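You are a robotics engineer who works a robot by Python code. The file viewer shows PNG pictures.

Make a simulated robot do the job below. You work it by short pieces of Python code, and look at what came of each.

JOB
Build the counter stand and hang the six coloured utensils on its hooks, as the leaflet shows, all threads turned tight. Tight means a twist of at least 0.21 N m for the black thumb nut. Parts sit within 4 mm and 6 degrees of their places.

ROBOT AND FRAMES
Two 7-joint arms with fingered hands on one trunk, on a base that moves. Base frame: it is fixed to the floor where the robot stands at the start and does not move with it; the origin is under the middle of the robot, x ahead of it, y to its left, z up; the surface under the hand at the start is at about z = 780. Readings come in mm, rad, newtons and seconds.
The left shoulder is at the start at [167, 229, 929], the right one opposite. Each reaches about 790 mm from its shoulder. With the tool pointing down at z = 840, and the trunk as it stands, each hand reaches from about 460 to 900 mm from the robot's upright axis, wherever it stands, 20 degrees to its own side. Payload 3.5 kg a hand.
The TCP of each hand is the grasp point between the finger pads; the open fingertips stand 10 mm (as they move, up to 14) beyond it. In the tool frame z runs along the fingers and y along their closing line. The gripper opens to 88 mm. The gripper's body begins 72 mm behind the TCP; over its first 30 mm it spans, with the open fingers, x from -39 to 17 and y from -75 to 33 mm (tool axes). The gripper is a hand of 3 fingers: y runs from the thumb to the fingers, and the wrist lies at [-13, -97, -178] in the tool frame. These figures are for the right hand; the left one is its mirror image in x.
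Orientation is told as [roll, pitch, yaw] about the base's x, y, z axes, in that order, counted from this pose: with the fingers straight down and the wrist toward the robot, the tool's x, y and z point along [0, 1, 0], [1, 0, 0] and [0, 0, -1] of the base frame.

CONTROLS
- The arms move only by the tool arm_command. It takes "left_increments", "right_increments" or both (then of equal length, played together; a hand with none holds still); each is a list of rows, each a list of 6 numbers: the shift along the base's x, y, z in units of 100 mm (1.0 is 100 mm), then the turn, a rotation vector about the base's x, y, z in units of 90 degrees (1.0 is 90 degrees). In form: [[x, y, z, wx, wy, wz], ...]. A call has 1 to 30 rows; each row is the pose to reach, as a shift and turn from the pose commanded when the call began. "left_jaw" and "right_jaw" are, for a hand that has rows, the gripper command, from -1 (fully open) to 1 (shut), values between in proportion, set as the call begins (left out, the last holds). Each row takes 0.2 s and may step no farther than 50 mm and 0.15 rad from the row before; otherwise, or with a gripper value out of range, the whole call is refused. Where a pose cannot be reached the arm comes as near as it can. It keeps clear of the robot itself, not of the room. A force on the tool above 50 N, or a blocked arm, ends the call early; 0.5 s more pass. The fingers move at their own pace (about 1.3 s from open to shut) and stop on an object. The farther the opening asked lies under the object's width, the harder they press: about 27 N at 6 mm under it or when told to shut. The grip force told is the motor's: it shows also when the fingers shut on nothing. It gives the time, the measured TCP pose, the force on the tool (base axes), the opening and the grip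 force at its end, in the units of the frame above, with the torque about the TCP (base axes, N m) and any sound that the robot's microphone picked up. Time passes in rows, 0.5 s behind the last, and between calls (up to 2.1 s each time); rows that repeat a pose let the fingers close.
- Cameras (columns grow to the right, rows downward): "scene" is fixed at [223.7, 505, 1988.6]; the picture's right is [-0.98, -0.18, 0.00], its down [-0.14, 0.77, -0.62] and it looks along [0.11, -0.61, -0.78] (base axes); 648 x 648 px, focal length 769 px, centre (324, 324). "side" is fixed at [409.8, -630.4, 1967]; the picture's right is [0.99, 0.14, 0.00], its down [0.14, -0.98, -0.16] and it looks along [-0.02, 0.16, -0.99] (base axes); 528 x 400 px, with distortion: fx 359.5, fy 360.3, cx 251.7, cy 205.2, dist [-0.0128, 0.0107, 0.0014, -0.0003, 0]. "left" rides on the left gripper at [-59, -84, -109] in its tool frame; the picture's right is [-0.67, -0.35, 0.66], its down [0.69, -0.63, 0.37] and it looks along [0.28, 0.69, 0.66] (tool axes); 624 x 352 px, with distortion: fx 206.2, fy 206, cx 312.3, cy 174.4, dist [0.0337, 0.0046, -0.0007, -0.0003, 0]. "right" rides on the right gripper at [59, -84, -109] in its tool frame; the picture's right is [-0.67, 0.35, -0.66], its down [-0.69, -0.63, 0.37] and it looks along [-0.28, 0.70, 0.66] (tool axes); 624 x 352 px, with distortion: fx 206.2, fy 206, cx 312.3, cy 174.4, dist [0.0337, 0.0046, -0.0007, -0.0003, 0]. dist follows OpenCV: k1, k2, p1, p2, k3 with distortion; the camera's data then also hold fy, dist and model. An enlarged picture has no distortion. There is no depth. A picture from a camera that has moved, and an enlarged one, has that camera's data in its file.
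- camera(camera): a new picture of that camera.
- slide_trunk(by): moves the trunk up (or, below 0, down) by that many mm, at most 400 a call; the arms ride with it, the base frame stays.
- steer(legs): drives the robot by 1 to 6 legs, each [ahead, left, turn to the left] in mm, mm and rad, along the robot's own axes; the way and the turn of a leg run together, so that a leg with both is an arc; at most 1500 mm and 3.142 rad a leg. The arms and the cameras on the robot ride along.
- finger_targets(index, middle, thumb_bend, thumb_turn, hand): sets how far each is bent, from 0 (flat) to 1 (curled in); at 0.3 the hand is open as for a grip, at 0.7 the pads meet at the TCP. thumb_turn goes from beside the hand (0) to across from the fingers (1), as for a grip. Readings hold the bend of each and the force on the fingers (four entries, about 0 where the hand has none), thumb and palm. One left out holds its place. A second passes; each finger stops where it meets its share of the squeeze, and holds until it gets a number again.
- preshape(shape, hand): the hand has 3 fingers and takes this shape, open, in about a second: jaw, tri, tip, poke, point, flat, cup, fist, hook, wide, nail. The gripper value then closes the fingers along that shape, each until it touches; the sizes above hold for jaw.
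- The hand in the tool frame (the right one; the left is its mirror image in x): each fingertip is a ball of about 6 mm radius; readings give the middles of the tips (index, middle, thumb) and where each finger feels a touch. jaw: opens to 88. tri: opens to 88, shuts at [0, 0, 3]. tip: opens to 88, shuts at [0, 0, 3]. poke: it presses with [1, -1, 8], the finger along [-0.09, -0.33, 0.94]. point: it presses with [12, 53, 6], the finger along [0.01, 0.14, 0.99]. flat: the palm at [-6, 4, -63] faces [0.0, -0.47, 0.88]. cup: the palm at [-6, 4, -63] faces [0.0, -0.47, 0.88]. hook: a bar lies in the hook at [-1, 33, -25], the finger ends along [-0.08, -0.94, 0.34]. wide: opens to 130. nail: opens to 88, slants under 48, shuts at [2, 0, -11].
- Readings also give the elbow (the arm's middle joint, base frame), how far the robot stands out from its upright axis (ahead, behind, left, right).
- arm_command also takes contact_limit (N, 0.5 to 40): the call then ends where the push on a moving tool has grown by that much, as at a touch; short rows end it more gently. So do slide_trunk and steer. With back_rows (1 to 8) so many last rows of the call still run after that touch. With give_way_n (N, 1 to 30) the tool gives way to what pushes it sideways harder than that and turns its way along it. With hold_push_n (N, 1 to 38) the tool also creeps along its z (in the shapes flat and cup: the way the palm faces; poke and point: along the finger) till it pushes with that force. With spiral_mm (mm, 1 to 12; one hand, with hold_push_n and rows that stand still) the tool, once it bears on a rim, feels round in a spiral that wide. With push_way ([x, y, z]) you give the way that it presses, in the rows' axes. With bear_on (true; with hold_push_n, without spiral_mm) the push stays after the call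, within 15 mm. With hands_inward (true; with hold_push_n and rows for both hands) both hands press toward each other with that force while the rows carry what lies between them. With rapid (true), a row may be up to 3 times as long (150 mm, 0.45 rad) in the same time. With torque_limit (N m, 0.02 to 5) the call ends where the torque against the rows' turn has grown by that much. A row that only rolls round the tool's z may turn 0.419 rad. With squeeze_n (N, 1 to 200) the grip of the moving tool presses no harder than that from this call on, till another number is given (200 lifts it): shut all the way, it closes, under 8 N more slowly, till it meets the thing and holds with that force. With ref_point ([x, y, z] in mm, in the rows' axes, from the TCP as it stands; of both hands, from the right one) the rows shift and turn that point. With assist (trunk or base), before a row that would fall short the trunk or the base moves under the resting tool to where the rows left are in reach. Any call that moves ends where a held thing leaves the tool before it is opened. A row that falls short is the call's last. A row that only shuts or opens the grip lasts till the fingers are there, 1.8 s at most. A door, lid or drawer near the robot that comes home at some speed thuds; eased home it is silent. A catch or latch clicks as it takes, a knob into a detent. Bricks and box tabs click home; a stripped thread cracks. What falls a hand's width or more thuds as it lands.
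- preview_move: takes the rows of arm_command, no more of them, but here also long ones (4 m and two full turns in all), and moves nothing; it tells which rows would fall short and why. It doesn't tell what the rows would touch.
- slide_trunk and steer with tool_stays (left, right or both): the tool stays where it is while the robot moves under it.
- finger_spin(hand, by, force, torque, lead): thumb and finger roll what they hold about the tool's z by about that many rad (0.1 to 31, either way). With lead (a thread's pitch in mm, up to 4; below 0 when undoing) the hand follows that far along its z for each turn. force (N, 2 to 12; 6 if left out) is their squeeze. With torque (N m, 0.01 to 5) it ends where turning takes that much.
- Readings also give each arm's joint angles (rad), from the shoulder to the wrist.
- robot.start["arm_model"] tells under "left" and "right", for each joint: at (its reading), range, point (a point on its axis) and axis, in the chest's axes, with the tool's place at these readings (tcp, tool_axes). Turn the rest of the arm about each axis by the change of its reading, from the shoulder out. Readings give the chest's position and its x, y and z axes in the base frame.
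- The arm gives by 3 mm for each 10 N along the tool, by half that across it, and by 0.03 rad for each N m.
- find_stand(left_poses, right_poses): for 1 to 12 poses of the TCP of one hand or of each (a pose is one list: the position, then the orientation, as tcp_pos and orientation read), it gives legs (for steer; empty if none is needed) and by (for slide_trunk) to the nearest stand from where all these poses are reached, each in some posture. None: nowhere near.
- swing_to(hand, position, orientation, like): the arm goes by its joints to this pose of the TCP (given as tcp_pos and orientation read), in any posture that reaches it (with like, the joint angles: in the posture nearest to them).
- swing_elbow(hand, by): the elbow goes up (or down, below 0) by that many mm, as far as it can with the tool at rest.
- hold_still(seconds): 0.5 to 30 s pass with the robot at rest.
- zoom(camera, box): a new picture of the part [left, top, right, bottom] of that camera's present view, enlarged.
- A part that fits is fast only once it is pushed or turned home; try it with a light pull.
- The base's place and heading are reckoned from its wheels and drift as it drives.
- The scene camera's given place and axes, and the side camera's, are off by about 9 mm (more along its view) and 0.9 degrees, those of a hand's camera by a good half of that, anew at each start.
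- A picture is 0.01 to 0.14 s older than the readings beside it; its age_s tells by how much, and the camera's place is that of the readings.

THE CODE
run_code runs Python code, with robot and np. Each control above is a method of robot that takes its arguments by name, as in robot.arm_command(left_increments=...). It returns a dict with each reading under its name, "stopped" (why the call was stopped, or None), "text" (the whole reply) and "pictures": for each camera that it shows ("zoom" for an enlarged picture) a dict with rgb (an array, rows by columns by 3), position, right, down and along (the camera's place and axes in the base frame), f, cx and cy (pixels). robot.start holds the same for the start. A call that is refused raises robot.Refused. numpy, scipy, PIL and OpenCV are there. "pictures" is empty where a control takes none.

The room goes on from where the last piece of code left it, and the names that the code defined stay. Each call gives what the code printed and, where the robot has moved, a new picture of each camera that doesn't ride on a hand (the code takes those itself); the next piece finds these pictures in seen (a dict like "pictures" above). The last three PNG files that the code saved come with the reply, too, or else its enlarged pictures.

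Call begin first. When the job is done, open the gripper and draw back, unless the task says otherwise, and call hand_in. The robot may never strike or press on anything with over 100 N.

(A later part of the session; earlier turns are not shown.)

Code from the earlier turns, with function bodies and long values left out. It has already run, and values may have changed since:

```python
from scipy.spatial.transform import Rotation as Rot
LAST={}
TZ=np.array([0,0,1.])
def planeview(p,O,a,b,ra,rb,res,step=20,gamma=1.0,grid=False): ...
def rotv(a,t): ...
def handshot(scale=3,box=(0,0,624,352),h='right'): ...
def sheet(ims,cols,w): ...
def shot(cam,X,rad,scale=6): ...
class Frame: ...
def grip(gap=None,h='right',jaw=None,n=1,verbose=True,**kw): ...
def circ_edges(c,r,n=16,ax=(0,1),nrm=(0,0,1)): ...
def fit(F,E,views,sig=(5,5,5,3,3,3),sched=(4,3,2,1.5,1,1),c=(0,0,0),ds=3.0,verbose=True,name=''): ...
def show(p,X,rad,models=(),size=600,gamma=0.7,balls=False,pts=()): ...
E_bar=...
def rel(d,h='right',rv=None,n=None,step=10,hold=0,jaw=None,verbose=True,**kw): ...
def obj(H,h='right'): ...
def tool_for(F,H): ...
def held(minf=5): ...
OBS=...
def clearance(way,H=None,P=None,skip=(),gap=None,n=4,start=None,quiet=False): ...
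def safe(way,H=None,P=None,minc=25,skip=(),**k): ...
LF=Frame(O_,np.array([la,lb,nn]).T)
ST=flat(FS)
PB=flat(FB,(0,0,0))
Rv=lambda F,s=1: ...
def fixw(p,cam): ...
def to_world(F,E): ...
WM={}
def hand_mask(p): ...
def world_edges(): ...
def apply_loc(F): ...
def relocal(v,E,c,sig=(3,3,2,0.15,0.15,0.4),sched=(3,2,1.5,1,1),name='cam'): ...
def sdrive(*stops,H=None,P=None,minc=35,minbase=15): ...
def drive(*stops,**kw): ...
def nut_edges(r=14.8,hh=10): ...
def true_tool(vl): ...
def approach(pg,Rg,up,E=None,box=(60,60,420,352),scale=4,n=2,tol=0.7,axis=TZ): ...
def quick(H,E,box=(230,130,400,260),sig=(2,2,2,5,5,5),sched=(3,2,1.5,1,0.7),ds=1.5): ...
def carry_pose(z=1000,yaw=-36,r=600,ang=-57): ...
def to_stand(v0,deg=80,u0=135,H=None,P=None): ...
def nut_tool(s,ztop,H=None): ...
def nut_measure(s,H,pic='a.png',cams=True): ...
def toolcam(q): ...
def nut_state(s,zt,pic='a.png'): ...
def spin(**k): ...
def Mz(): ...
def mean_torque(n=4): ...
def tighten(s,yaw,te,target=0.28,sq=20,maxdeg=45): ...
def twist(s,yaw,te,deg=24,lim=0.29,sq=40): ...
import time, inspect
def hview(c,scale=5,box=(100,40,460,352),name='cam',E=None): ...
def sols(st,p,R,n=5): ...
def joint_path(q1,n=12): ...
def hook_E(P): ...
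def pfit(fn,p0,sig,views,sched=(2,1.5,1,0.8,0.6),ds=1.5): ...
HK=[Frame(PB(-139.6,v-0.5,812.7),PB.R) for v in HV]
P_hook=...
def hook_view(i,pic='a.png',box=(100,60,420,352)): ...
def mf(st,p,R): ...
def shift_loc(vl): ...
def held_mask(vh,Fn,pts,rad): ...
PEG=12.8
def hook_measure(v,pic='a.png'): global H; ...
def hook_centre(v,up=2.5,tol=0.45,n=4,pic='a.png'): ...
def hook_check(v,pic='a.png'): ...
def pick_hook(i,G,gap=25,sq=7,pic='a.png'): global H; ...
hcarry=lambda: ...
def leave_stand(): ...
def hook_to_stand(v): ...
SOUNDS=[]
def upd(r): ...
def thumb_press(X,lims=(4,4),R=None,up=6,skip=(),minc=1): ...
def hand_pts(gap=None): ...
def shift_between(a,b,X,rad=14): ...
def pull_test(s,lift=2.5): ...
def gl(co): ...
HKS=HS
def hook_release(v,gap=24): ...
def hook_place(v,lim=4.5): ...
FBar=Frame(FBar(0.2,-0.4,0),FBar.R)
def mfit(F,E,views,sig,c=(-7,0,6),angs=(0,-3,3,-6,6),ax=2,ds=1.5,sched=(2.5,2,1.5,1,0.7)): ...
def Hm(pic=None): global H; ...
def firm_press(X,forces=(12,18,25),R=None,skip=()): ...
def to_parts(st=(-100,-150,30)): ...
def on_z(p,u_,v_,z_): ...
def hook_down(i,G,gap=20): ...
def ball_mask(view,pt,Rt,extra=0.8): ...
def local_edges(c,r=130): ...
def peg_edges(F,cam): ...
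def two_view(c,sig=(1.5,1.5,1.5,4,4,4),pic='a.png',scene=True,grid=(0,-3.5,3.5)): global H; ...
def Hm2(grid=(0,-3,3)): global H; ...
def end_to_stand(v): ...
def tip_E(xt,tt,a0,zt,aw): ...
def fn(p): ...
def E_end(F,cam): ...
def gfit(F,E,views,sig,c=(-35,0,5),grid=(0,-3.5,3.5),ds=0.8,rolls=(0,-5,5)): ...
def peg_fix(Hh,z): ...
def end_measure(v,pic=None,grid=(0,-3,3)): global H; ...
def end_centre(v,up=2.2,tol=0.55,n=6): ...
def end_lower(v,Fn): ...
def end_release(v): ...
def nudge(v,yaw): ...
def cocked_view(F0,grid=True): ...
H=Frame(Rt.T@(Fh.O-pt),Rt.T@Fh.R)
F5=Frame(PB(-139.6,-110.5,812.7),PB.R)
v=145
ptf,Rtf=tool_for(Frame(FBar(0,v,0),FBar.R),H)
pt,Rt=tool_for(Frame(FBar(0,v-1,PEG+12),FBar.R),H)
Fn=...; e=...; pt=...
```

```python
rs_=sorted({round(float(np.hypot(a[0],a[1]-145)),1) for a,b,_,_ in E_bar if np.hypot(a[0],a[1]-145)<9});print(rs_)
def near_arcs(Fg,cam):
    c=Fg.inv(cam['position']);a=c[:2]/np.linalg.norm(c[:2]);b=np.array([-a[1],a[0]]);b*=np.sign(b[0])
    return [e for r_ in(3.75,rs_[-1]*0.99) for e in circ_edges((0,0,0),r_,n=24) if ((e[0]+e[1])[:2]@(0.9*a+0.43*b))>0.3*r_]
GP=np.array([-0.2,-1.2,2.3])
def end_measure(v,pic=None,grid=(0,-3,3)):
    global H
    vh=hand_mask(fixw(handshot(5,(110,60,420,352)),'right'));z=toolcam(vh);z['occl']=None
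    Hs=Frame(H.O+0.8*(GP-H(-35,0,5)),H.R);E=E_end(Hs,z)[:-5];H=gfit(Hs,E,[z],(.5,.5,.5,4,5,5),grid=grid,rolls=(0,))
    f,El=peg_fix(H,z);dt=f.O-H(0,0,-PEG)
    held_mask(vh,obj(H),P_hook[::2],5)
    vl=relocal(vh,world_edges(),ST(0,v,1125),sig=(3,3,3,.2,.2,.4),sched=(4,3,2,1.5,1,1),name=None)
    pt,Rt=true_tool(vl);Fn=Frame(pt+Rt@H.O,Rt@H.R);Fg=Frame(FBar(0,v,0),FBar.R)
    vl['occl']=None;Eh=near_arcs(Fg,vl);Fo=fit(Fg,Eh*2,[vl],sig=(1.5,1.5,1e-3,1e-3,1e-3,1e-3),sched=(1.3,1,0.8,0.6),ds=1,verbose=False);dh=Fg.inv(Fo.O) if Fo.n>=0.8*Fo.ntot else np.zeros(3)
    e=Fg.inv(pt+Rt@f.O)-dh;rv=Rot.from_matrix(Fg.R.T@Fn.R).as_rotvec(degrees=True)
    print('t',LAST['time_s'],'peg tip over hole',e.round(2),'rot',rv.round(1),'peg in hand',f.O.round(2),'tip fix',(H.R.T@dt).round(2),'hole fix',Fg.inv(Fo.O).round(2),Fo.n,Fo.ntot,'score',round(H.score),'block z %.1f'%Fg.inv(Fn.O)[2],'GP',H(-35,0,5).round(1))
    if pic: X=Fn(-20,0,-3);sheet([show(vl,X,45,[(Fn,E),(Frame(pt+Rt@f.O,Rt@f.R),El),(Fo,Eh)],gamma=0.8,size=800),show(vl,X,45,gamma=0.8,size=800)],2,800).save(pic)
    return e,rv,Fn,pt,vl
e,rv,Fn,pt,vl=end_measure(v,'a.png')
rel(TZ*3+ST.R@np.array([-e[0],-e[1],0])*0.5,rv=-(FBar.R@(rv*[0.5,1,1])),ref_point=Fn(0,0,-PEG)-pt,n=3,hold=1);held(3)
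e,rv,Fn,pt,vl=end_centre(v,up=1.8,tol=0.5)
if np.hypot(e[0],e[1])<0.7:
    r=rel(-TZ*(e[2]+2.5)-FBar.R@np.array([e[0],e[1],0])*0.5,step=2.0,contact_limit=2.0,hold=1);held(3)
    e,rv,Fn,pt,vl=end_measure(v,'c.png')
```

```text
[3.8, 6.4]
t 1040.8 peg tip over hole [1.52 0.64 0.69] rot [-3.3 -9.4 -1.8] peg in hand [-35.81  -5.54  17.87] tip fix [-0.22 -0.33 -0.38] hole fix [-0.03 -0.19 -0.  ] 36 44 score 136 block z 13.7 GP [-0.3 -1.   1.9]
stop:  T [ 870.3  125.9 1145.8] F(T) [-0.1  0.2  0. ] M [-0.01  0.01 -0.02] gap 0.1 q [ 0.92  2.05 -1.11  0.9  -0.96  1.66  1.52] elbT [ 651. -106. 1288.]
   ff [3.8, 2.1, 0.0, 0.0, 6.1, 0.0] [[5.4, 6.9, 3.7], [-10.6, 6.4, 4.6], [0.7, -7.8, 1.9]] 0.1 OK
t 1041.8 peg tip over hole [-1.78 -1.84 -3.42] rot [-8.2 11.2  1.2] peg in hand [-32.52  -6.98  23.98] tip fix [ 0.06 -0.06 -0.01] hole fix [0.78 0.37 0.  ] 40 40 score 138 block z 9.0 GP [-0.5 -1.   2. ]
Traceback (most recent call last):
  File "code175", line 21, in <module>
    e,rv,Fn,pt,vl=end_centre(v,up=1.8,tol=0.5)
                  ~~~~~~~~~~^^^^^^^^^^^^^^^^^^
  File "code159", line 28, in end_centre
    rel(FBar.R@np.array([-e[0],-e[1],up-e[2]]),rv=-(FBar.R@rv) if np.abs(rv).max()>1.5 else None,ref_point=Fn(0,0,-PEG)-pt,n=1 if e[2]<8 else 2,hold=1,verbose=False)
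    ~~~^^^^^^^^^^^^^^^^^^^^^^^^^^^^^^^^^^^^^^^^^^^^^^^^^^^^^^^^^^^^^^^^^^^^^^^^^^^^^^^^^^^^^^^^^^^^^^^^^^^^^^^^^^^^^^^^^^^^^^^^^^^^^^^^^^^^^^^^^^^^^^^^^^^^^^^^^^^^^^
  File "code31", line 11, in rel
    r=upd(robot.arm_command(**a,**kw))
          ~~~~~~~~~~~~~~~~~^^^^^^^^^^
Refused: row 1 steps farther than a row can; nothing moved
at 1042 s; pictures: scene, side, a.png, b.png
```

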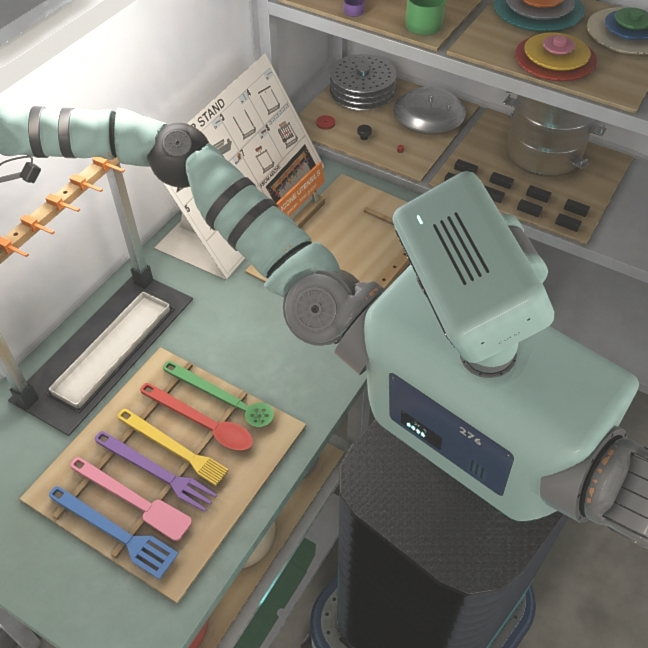

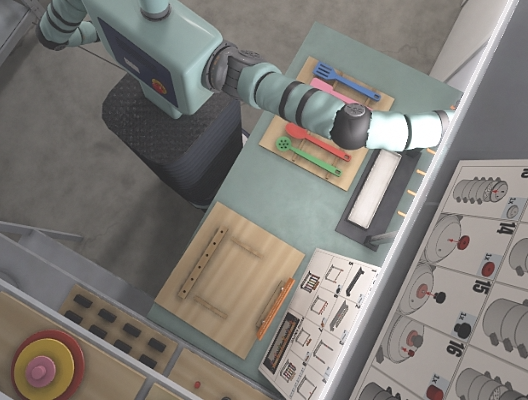

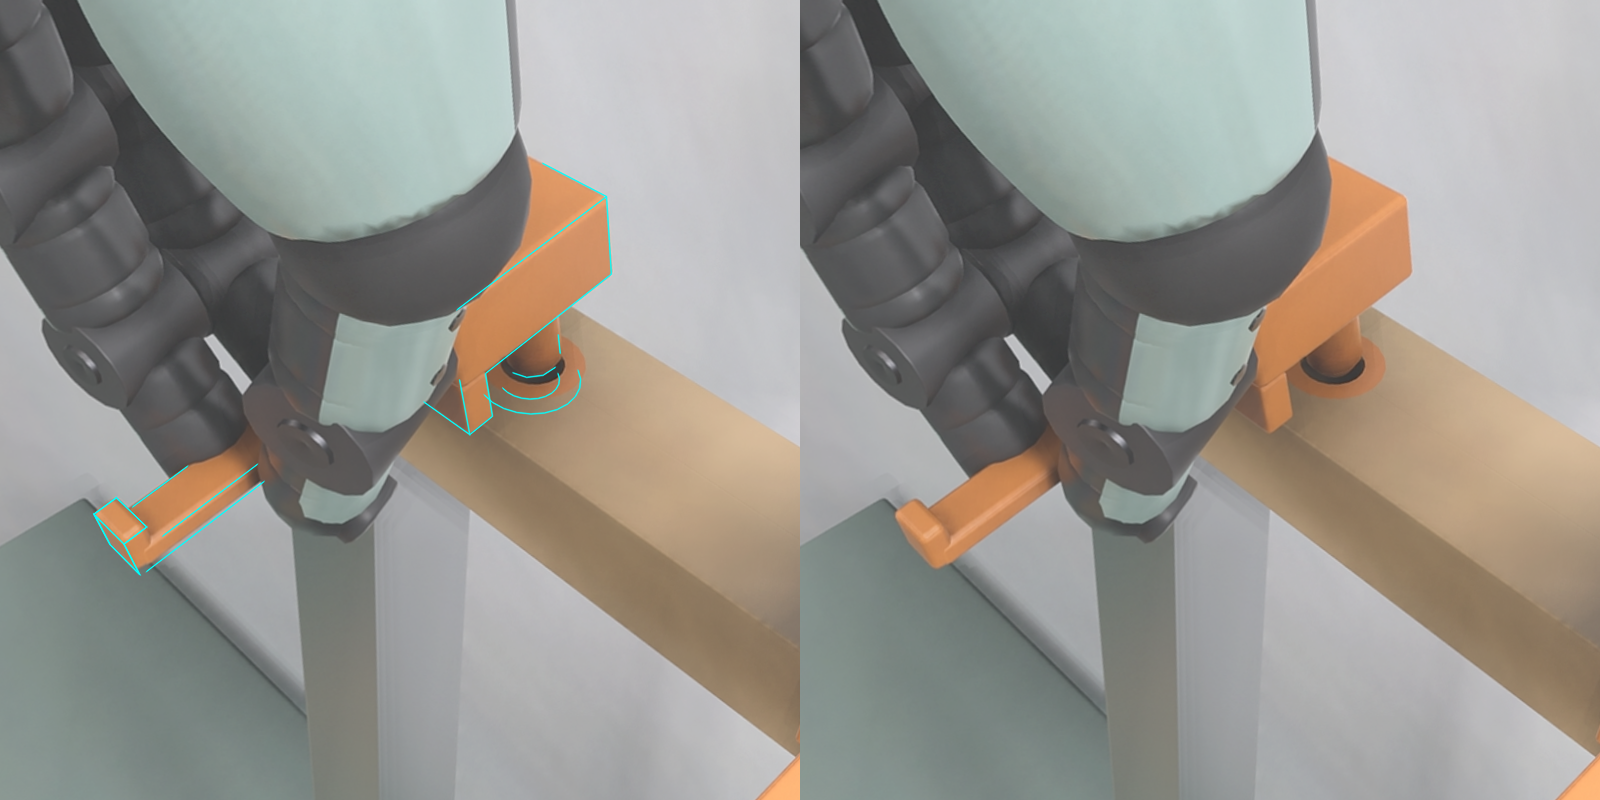

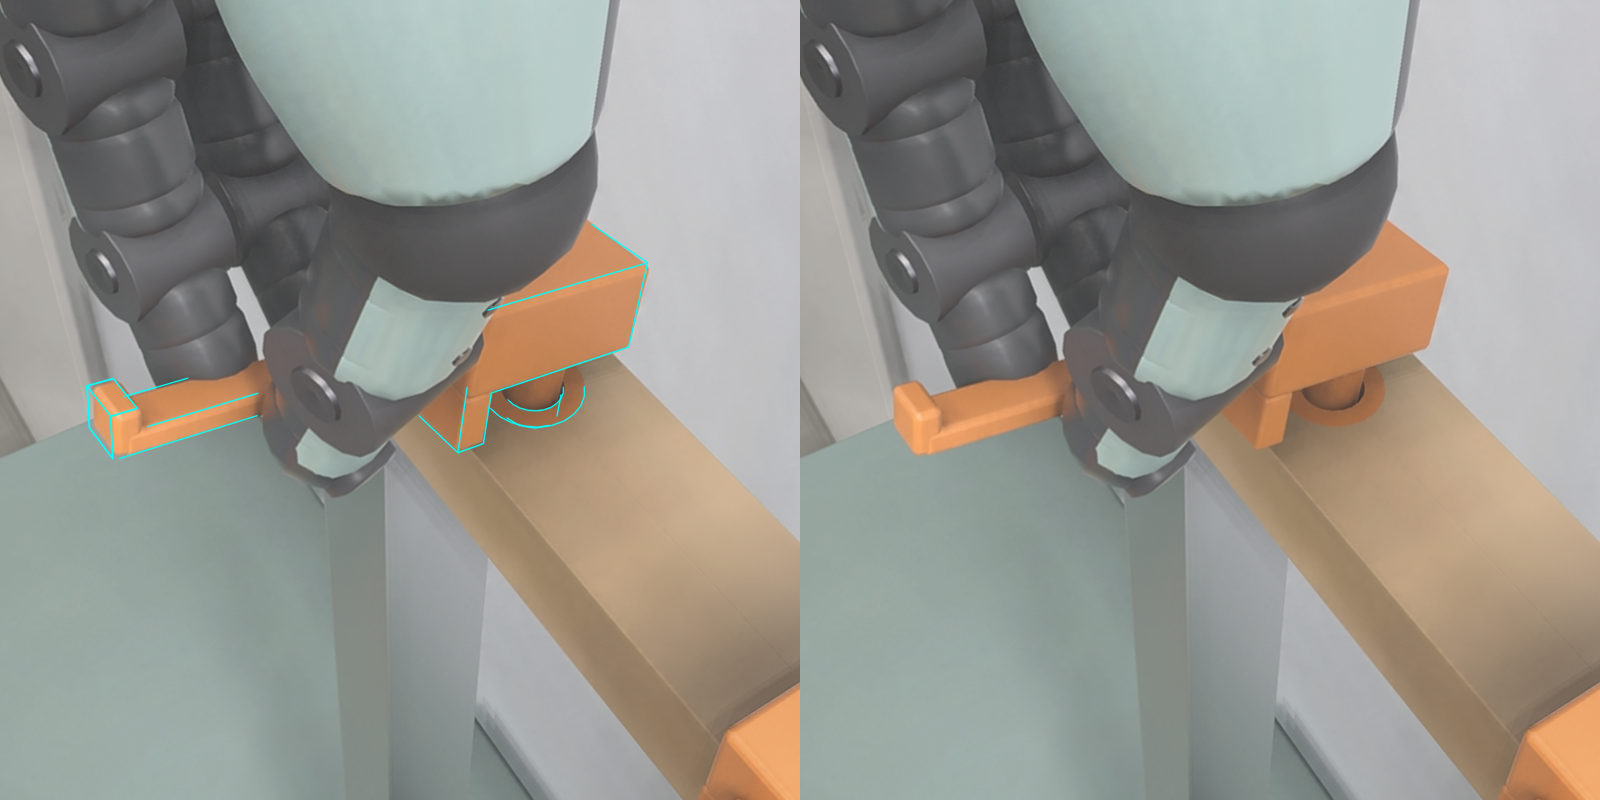

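```python
Fg=Frame(FBar(0,v,0),FBar.R)
for k in range(3):
    mouth=Fn(0,0,-Fg.inv(Fn.O)[2]-1.5);o_=Fg.inv(mouth);print('mouth',o_.round(2))
    rel(FBar.R@np.array([-o_[0]*0.5,-o_[1]*0.5,-0.5]),rv=-(FBar.R@(rv*[0.7,0.9,1])),ref_point=mouth-pt,n=4,hold=1,contact_limit=2.5);held(3)
    e,rv,Fn,pt,vl=end_measure(v,'a.png',grid=(0,-4,4))
    if np.abs(rv).max()<3.5: break
```

```text
mouth [ 2.03  0.65 -1.27]
stop:  T [ 871.4  122.4 1151.5] F(T) [ 0.8 -0.9 -0.8] M [-0.01 -0.    0.01] gap 0.4 q [ 0.96  1.89 -1.    0.58 -1.2   2.04  1.34] elbT [ 667.  -71. 1258.]
   ff [3.6, 2.2, 0.1, 0.0, 6.0, 0.1] [[5.4, 6.9, 3.7], [-10.6, 6.4, 4.6], [0.7, -7.8, 1.9]] 0.4 OK
t 1043.7 peg tip over hole [-1.99 -1.42 -3.9 ] rot [-6.8 18.   4.9] peg in hand [-32.54  -7.41  23.97] tip fix [-0.51 -0.45 -0.94] hole fix [ 0.26 -0.31 -0.  ] 44 44 score 133 block z 8.9 GP [-0.6 -1.   2. ]
mouth [-0.27 -0.81 -0.92]
stop:  T [ 864.5  125.1 1141.6] F(T) [ 0.2  0.2 -0.6] M [0.   0.   0.03] gap 1.2 q [ 0.92  2.24 -1.28  1.21 -0.56  1.24  1.52] elbT [ 627. -147. 1317.]
   ff [3.6, 2.0, 0.0, 0.0, 6.0, 0.1] [[5.4, 6.9, 3.7], [-10.6, 6.4, 4.6], [0.7, -7.8, 1.9]] 1.2 OK
t 1045.2 peg tip over hole [-1.12 -0.33 -3.4 ] rot [ 0.1  1.6 -0.5] peg in hand [-33.54  -6.53  23.03] tip fix [ 0.03 -0.17 -0.13] hole fix [ 0.59 -0.2   0.  ] 44 44 score 125 block z 9.5 GP [-0.8 -1.   2. ]
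at 1045 s; pictures: scene, side, a.png
```

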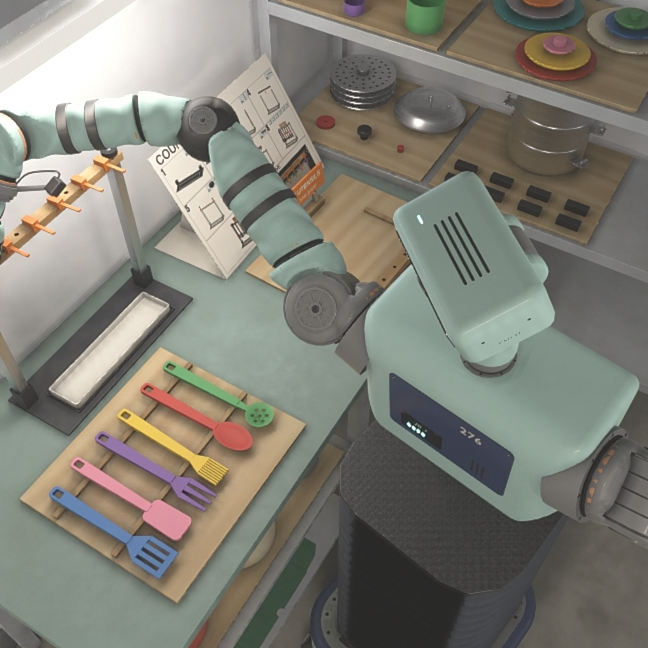

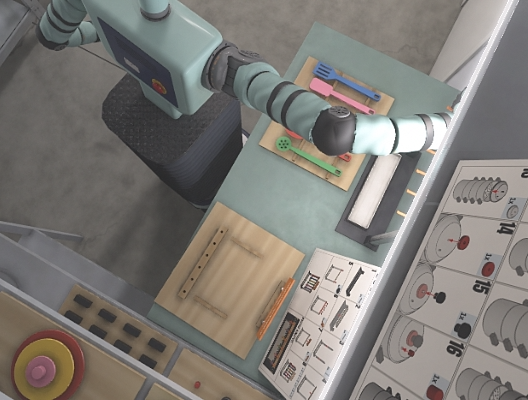

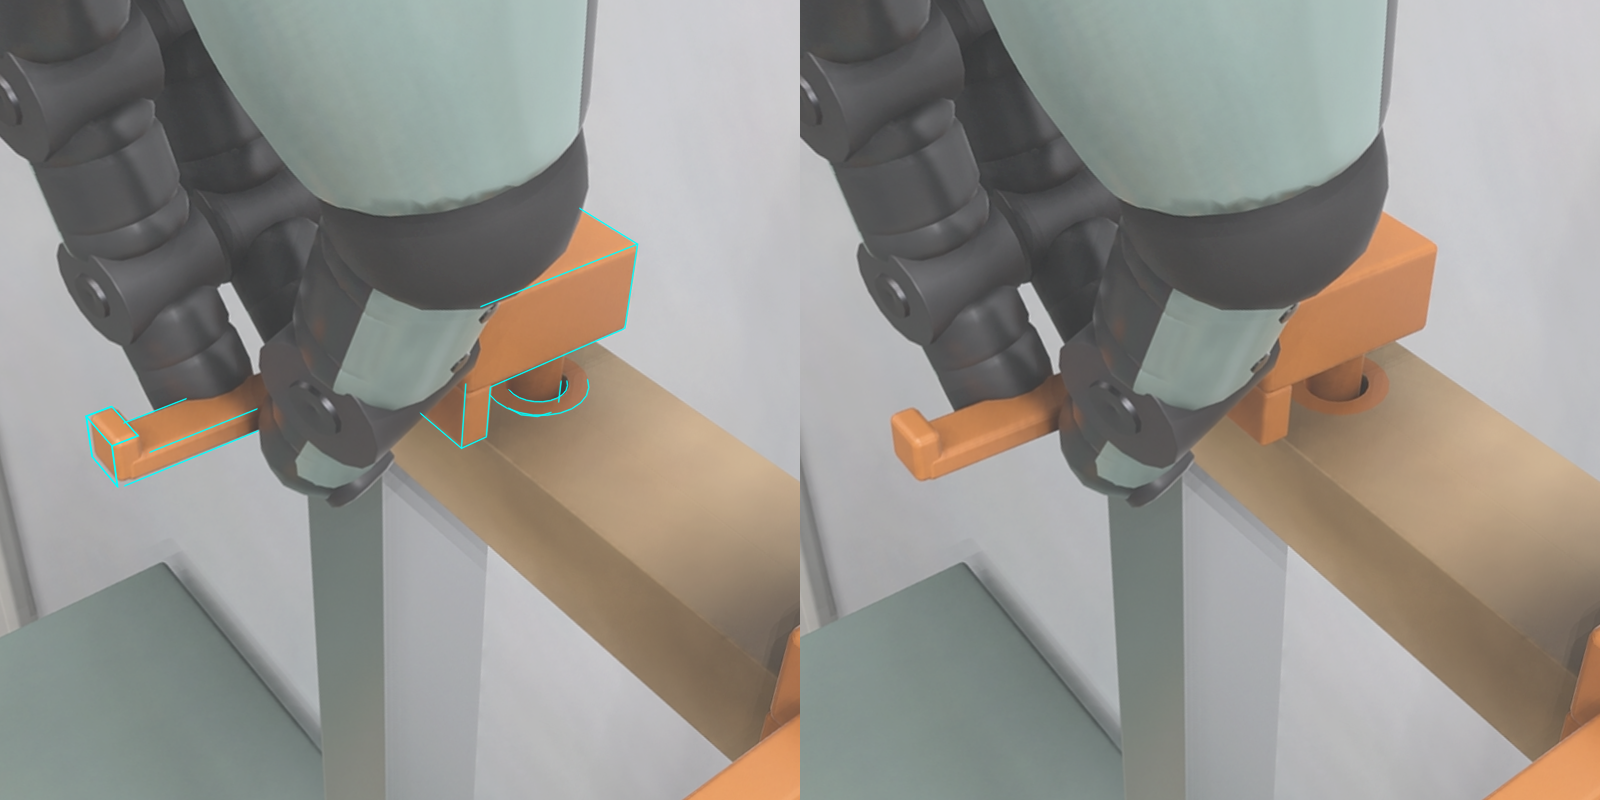

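```python
def end_lower(v,Fn,pt):
    Fg=Frame(FBar(0,v,0),FBar.R)
    for k in range(6):
        o_=Fg.inv(Fn.O);z0=o_[2];rv=Rot.from_matrix(Fg.R.T@Fn.R).as_rotvec(degrees=True)
        if z0<1.5: break
        dz=min(3,max(z0-0.5,0));rv=rv*[0.3,0.4,0.8]
        r=rel(-TZ*dz-FBar.R@np.array([o_[0]-0.4,o_[1],0])*0.5,rv=-(FBar.R@rv) if np.abs(rv).max()>0.8 else None,ref_point=Fn.O-pt,n=3,contact_limit=2.2,hold=1,verbose=False)
        e,rv,Fn,pt,vl=end_measure(v,'a.png');print('   ',r['stopped'],r['right_wrist_force'],Fg.inv(Fn.O).round(2))
        if r['stopped'] or (dz>2 and z0-Fg.inv(Fn.O)[2]<0.3*dz): break
    return Fn,rv,pt
Fn,rv,pt=end_lower(v,Fn,pt)
```

```text
t 1046.2 peg tip over hole [-1.34 -0.61 -5.92] rot [ 1.7  0.3 -0.5] peg in hand [-33.65  -6.43  22.88] tip fix [-0.19 -0.51 -0.62] hole fix [ 0.65 -0.24  0.  ] 44 44 score 136 block z 7.5 GP [-0.7 -1.1  2. ]
    None [0.8, -0.4, 0.9] [-0.42 -0.73  7.51]
t 1047.2 peg tip over hole [-1.29  0.81 -7.89] rot [ 6.3 -0.8 -1.4] peg in hand [-33.99  -5.2   22.31] tip fix [-0.35 -0.09 -0.33] hole fix [ 0.81 -0.11  0.  ] 40 44 score 130 block z 5.2 GP [-0.7 -1.3  2.2]
    None [-0.4, 0.3, -0.8] [-0.34 -0.66  5.17]
t 1048.3 peg tip over hole [ -0.18   0.97 -10.01] rot [ 5.2 -0.9 -0.1] peg in hand [-34.48  -4.91  21.88] tip fix [-0.   -0.16 -0.12] hole fix [-0.13 -0.1  -0.  ] 34 44 score 125 block z 2.9 GP [-0.6 -1.2  2.2]
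    None [-0.2, -0.5, 0.2] [-0.37 -0.04  2.86]
t 1049.3 peg tip over hole [ -0.7    1.34 -11.16] rot [ 4.4 -2.8  0.4] peg in hand [-34.67  -4.06  20.92] tip fix [-0.58  0.01 -0.4 ] hole fix [ 0.32 -0.08  0.  ] 44 44 score 131 block z 2.0 GP [-0.7 -1.2  2.2]
    None [-0.1, 0.2, 0.3] [-0.45  0.25  2.01]
t 1050.4 peg tip over hole [ -0.13   0.66 -10.73] rot [ 4.3 -3.6 -0.1] peg in hand [-35.57  -3.86  19.61] tip fix [-0.26 -0.1  -0.24] hole fix [0.4  0.16 0.  ] 40 44 score 135 block z 2.3 GP [-0.6 -1.2  2.2]
    None [-0.4, -0.7, 0.8] [-0.28 -0.05  2.28]
t 1051.9 peg tip over hole [ 0.82  1.7  -9.95] rot [ 3.3 -6.4  0.1] peg in hand [-36.64  -3.7   16.94] tip fix [-0.5  -0.01 -0.3 ] hole fix [ 0.06 -0.31 -0.  ] 42 44 score 123 block z 3.1 GP [-0.7 -1.1  2.1]
    None [-0.9, 0.3, 1.5] [-0.1   0.65  3.1 ]
at 1052 s; pictures: scene, side, a.png
```

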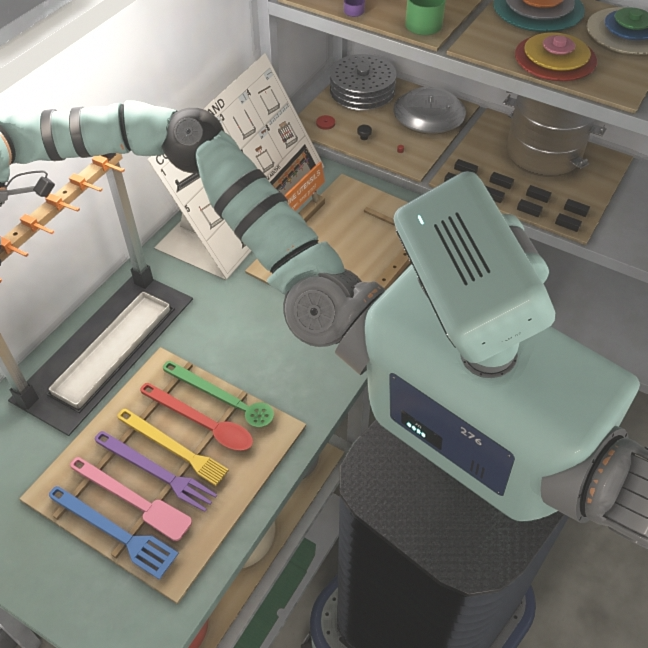

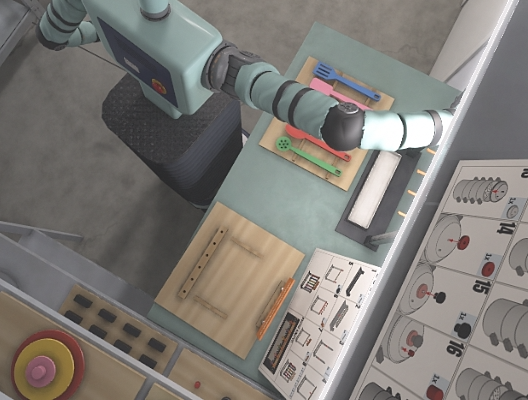

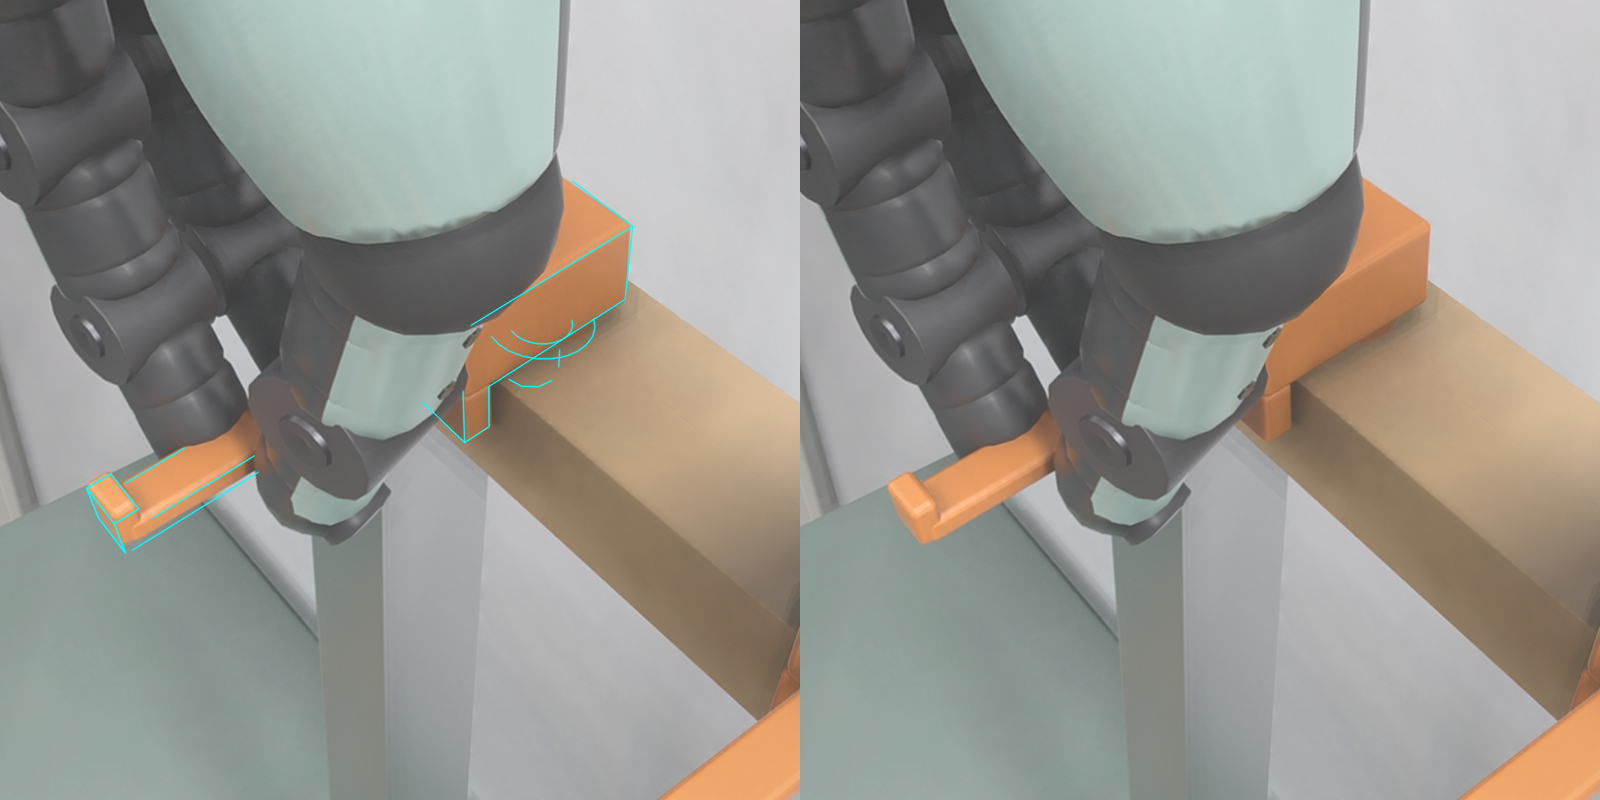

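```python
rel(TZ*2.5,n=2,hold=1,verbose=False)
end_release(v)
```

```text
gap 15.4 grip 0.1 tips [[4.9, 13.9, 2.9], [-8.8, 13.8, 3.5], [-0.1, -14.9, 2.5]] ff [0.0, 0.1, 0.1, 0.0, 0.0, 0.0] F [0.2, -0.7, -0.5] None
stop:  T [ 894.7  155.5 1157.5] F(T) [ 0.7  0.3 -0.5] M [0.01 0.03 0.02] gap 22.7 q [ 0.83  1.88 -0.68  0.72 -1.39  1.74  1.65] elbT [ 667.  -72. 1263.]
hook at 145 off [-0.1  -0.1   0.45] rot [ 0.2 -0.7  0.1] 170 178
at 1057 s; pictures: scene, side, a.png
```

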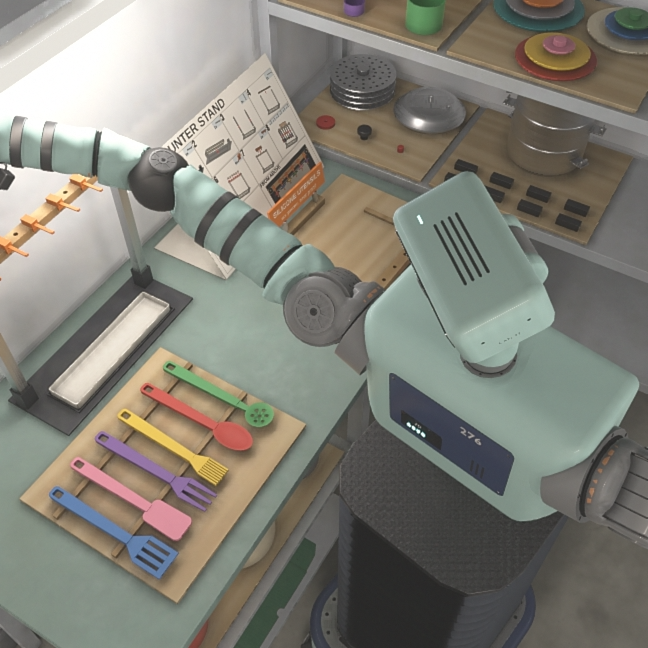

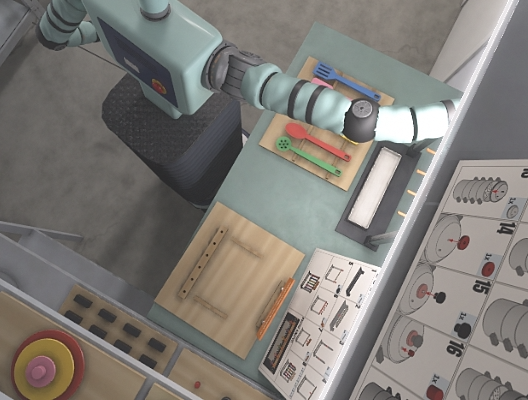

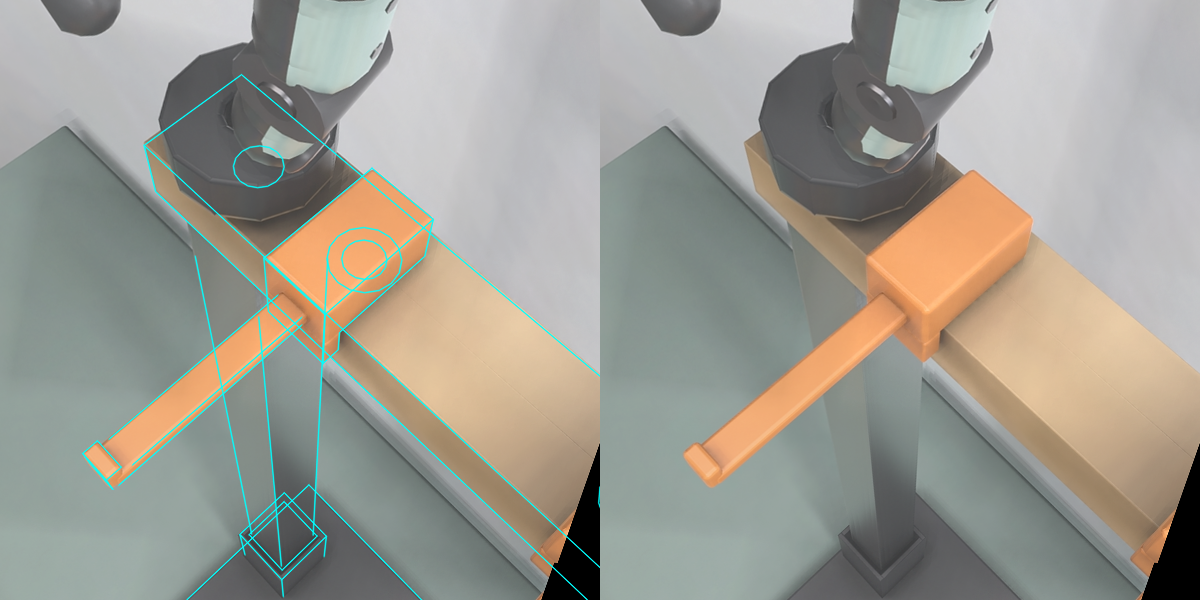

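```python
grip(50,n=4)
thumb_press(FBar(-2,v,12.3),lims=(4,5,6))
grip(25,n=2,verbose=False)
safe([(FBar(-7,v+32,38),Rv(ST))],minc=3,hold=1,verbose=False);HKS[v]=hook_check(v);print(SOUNDS)
```

```text
gap 50.4 grip 0.0 tips [[5.3, 30.9, 3.4], [-9.9, 30.6, 2.9], [0.6, -31.3, 2.9]] ff [0.0, 0.0, 0.0, 0.1, 0.0, 0.0] F [-0.3, -0.8, -0.1] None
goto err T [ 0.7 -0.9  0.2] rot [-0.41 -0.28 -0.42] F [0.3, 0.1, 0.1] q [ 0.81  1.88 -0.68  0.7  -1.38  1.72  1.65] None
  approach err T [ 0.04 -0.52  0.15] rot [-0.22 -0.38 -0.4 ] 783 933 [0.2  0.19 0.3 ]
*** HEARD snap
stop: stopped in row 12 (right hand): the force on the tool changed by as mu T [ 901.4  155.8 1145.7] F(T) [0.3 0.3 0.3] M [ 0.01  0.   -0.01] gap 48.6 q [ 0.77  1.89 -0.69  0.73 -1.31  1.68  1.66] elbT [ 670.  -75. 1258.]
   mean force [ 0.1 -0.1 -0. ] [0.0, 0.1, 0.0, 0.0, 0.3, 0.0] [0.4, -31.6, 2.3]
hook at 145 off [ 0.04 -0.31  0.38] rot [ 0.2 -0.6  0.2] 174 181
[(738.6, 'snap'), (815.6, 'snap'), (879.6, 'snap'), (974.5, 'snap'), (1063.5, 'snap')]
at 1067 s; pictures: scene, side, a.png
```

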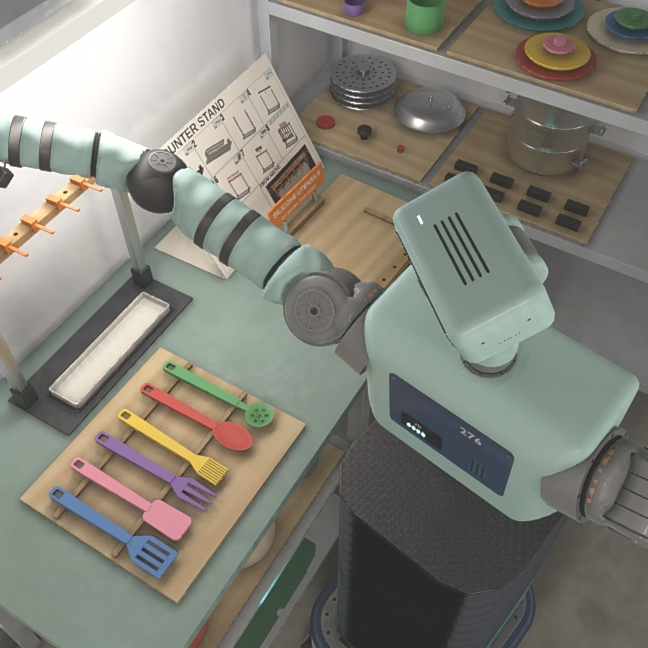

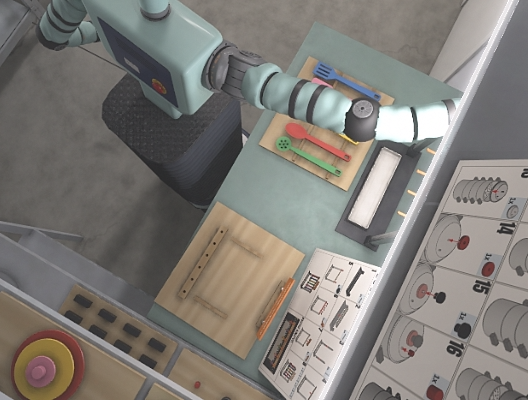

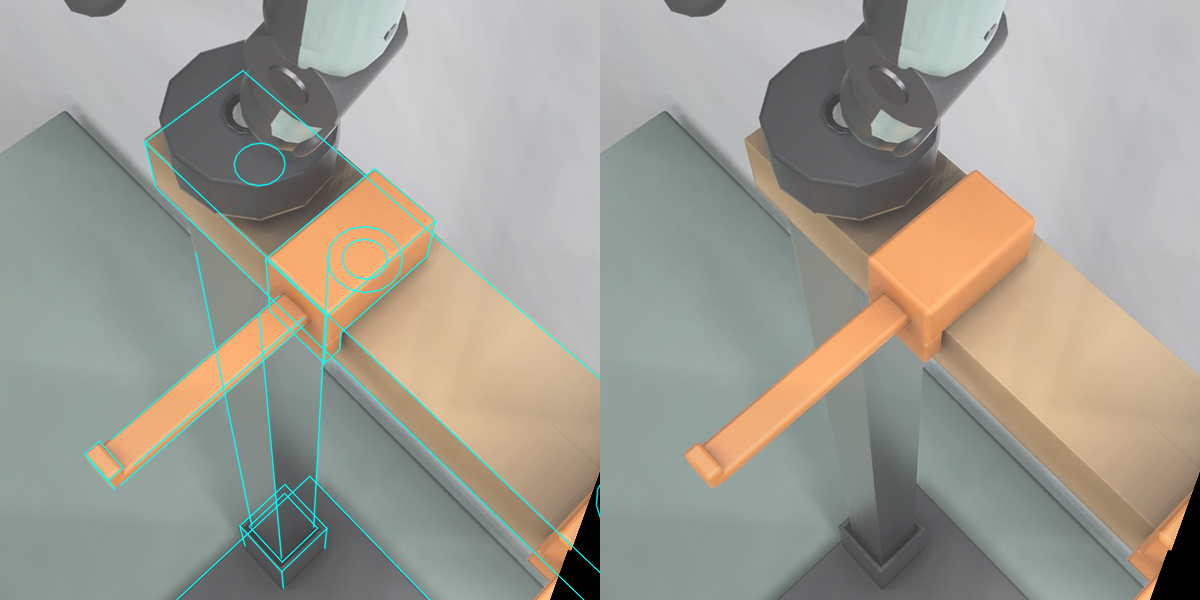

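```python
for v_,F in list(HKS.items()):
    yw=Rot.from_matrix(FBar.R.T@F.R).as_rotvec(degrees=True)[2];HKS[v_]=Frame(FBar(0,v_,0),rotv(TZ,np.radians(yw))@FBar.R);print(v_,round(yw,1))
E_hook=hook_E([8.0,-16.6,7.05,12.0,3.6,7.1,2.72,3.55,6.35,-55.9,0.0,2.7,2.5])[:-4]+tip_E(-55.9,2.7,3.8,8.85,2.72)
WM['hooks']=sum([to_world(F,E_hook) for F in HKS.values()],[])
def local_edges(c,r=130): return [e for e in world_edges() if np.linalg.norm(np.cross(e[1]-e[0],c-e[0]))/np.linalg.norm(e[1]-e[0])<r]
leave_stand();to_parts((-100,-130,30))
X=PB(118,0,850);sc=shot('scene',X,130);sd=shot('side',X,130)
sheet([show(sc,X,120,size=900),show(sd,X,120,size=900)],2,900).save('a.png')
vlf=hview(LF(200,150,0),5,(200,0,520,260))
planeview(shot('scene',LF(215,150,0),270),LF.O,LF.R[:,0],LF.R[:,1],(0,430),(200,0),3.6,step=0).save('b.png')
```

```text
-87 2.0
-29 3.5
29 0.7
87 0.8
-145 1.7
145 0.2
drive clearance [('base/table', 26), ('arm145', 83), ('arm87', 104), ('lamp', 118)]
drive None [-103.9 -130.9   28.5] [461.0, 247.0, 464.0, 599.0]
localize: peak 1.7, inliers 2055/2582, dz 0.5, sd [0.07 0.05 0.01] hand moved by [-0.4  1.4  0. ] turn -0.23 base [-103.4 -127.    29.8]
cam fit x [ 1.73 -0.54 -0.08  0.04 -0.01  0.09] sd [0.2  0.08 0.14 0.01 0.02 0.02] inliers 2059 / 2696 [2696]
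at 1073 s; pictures: scene, side, a.png, b.png
```

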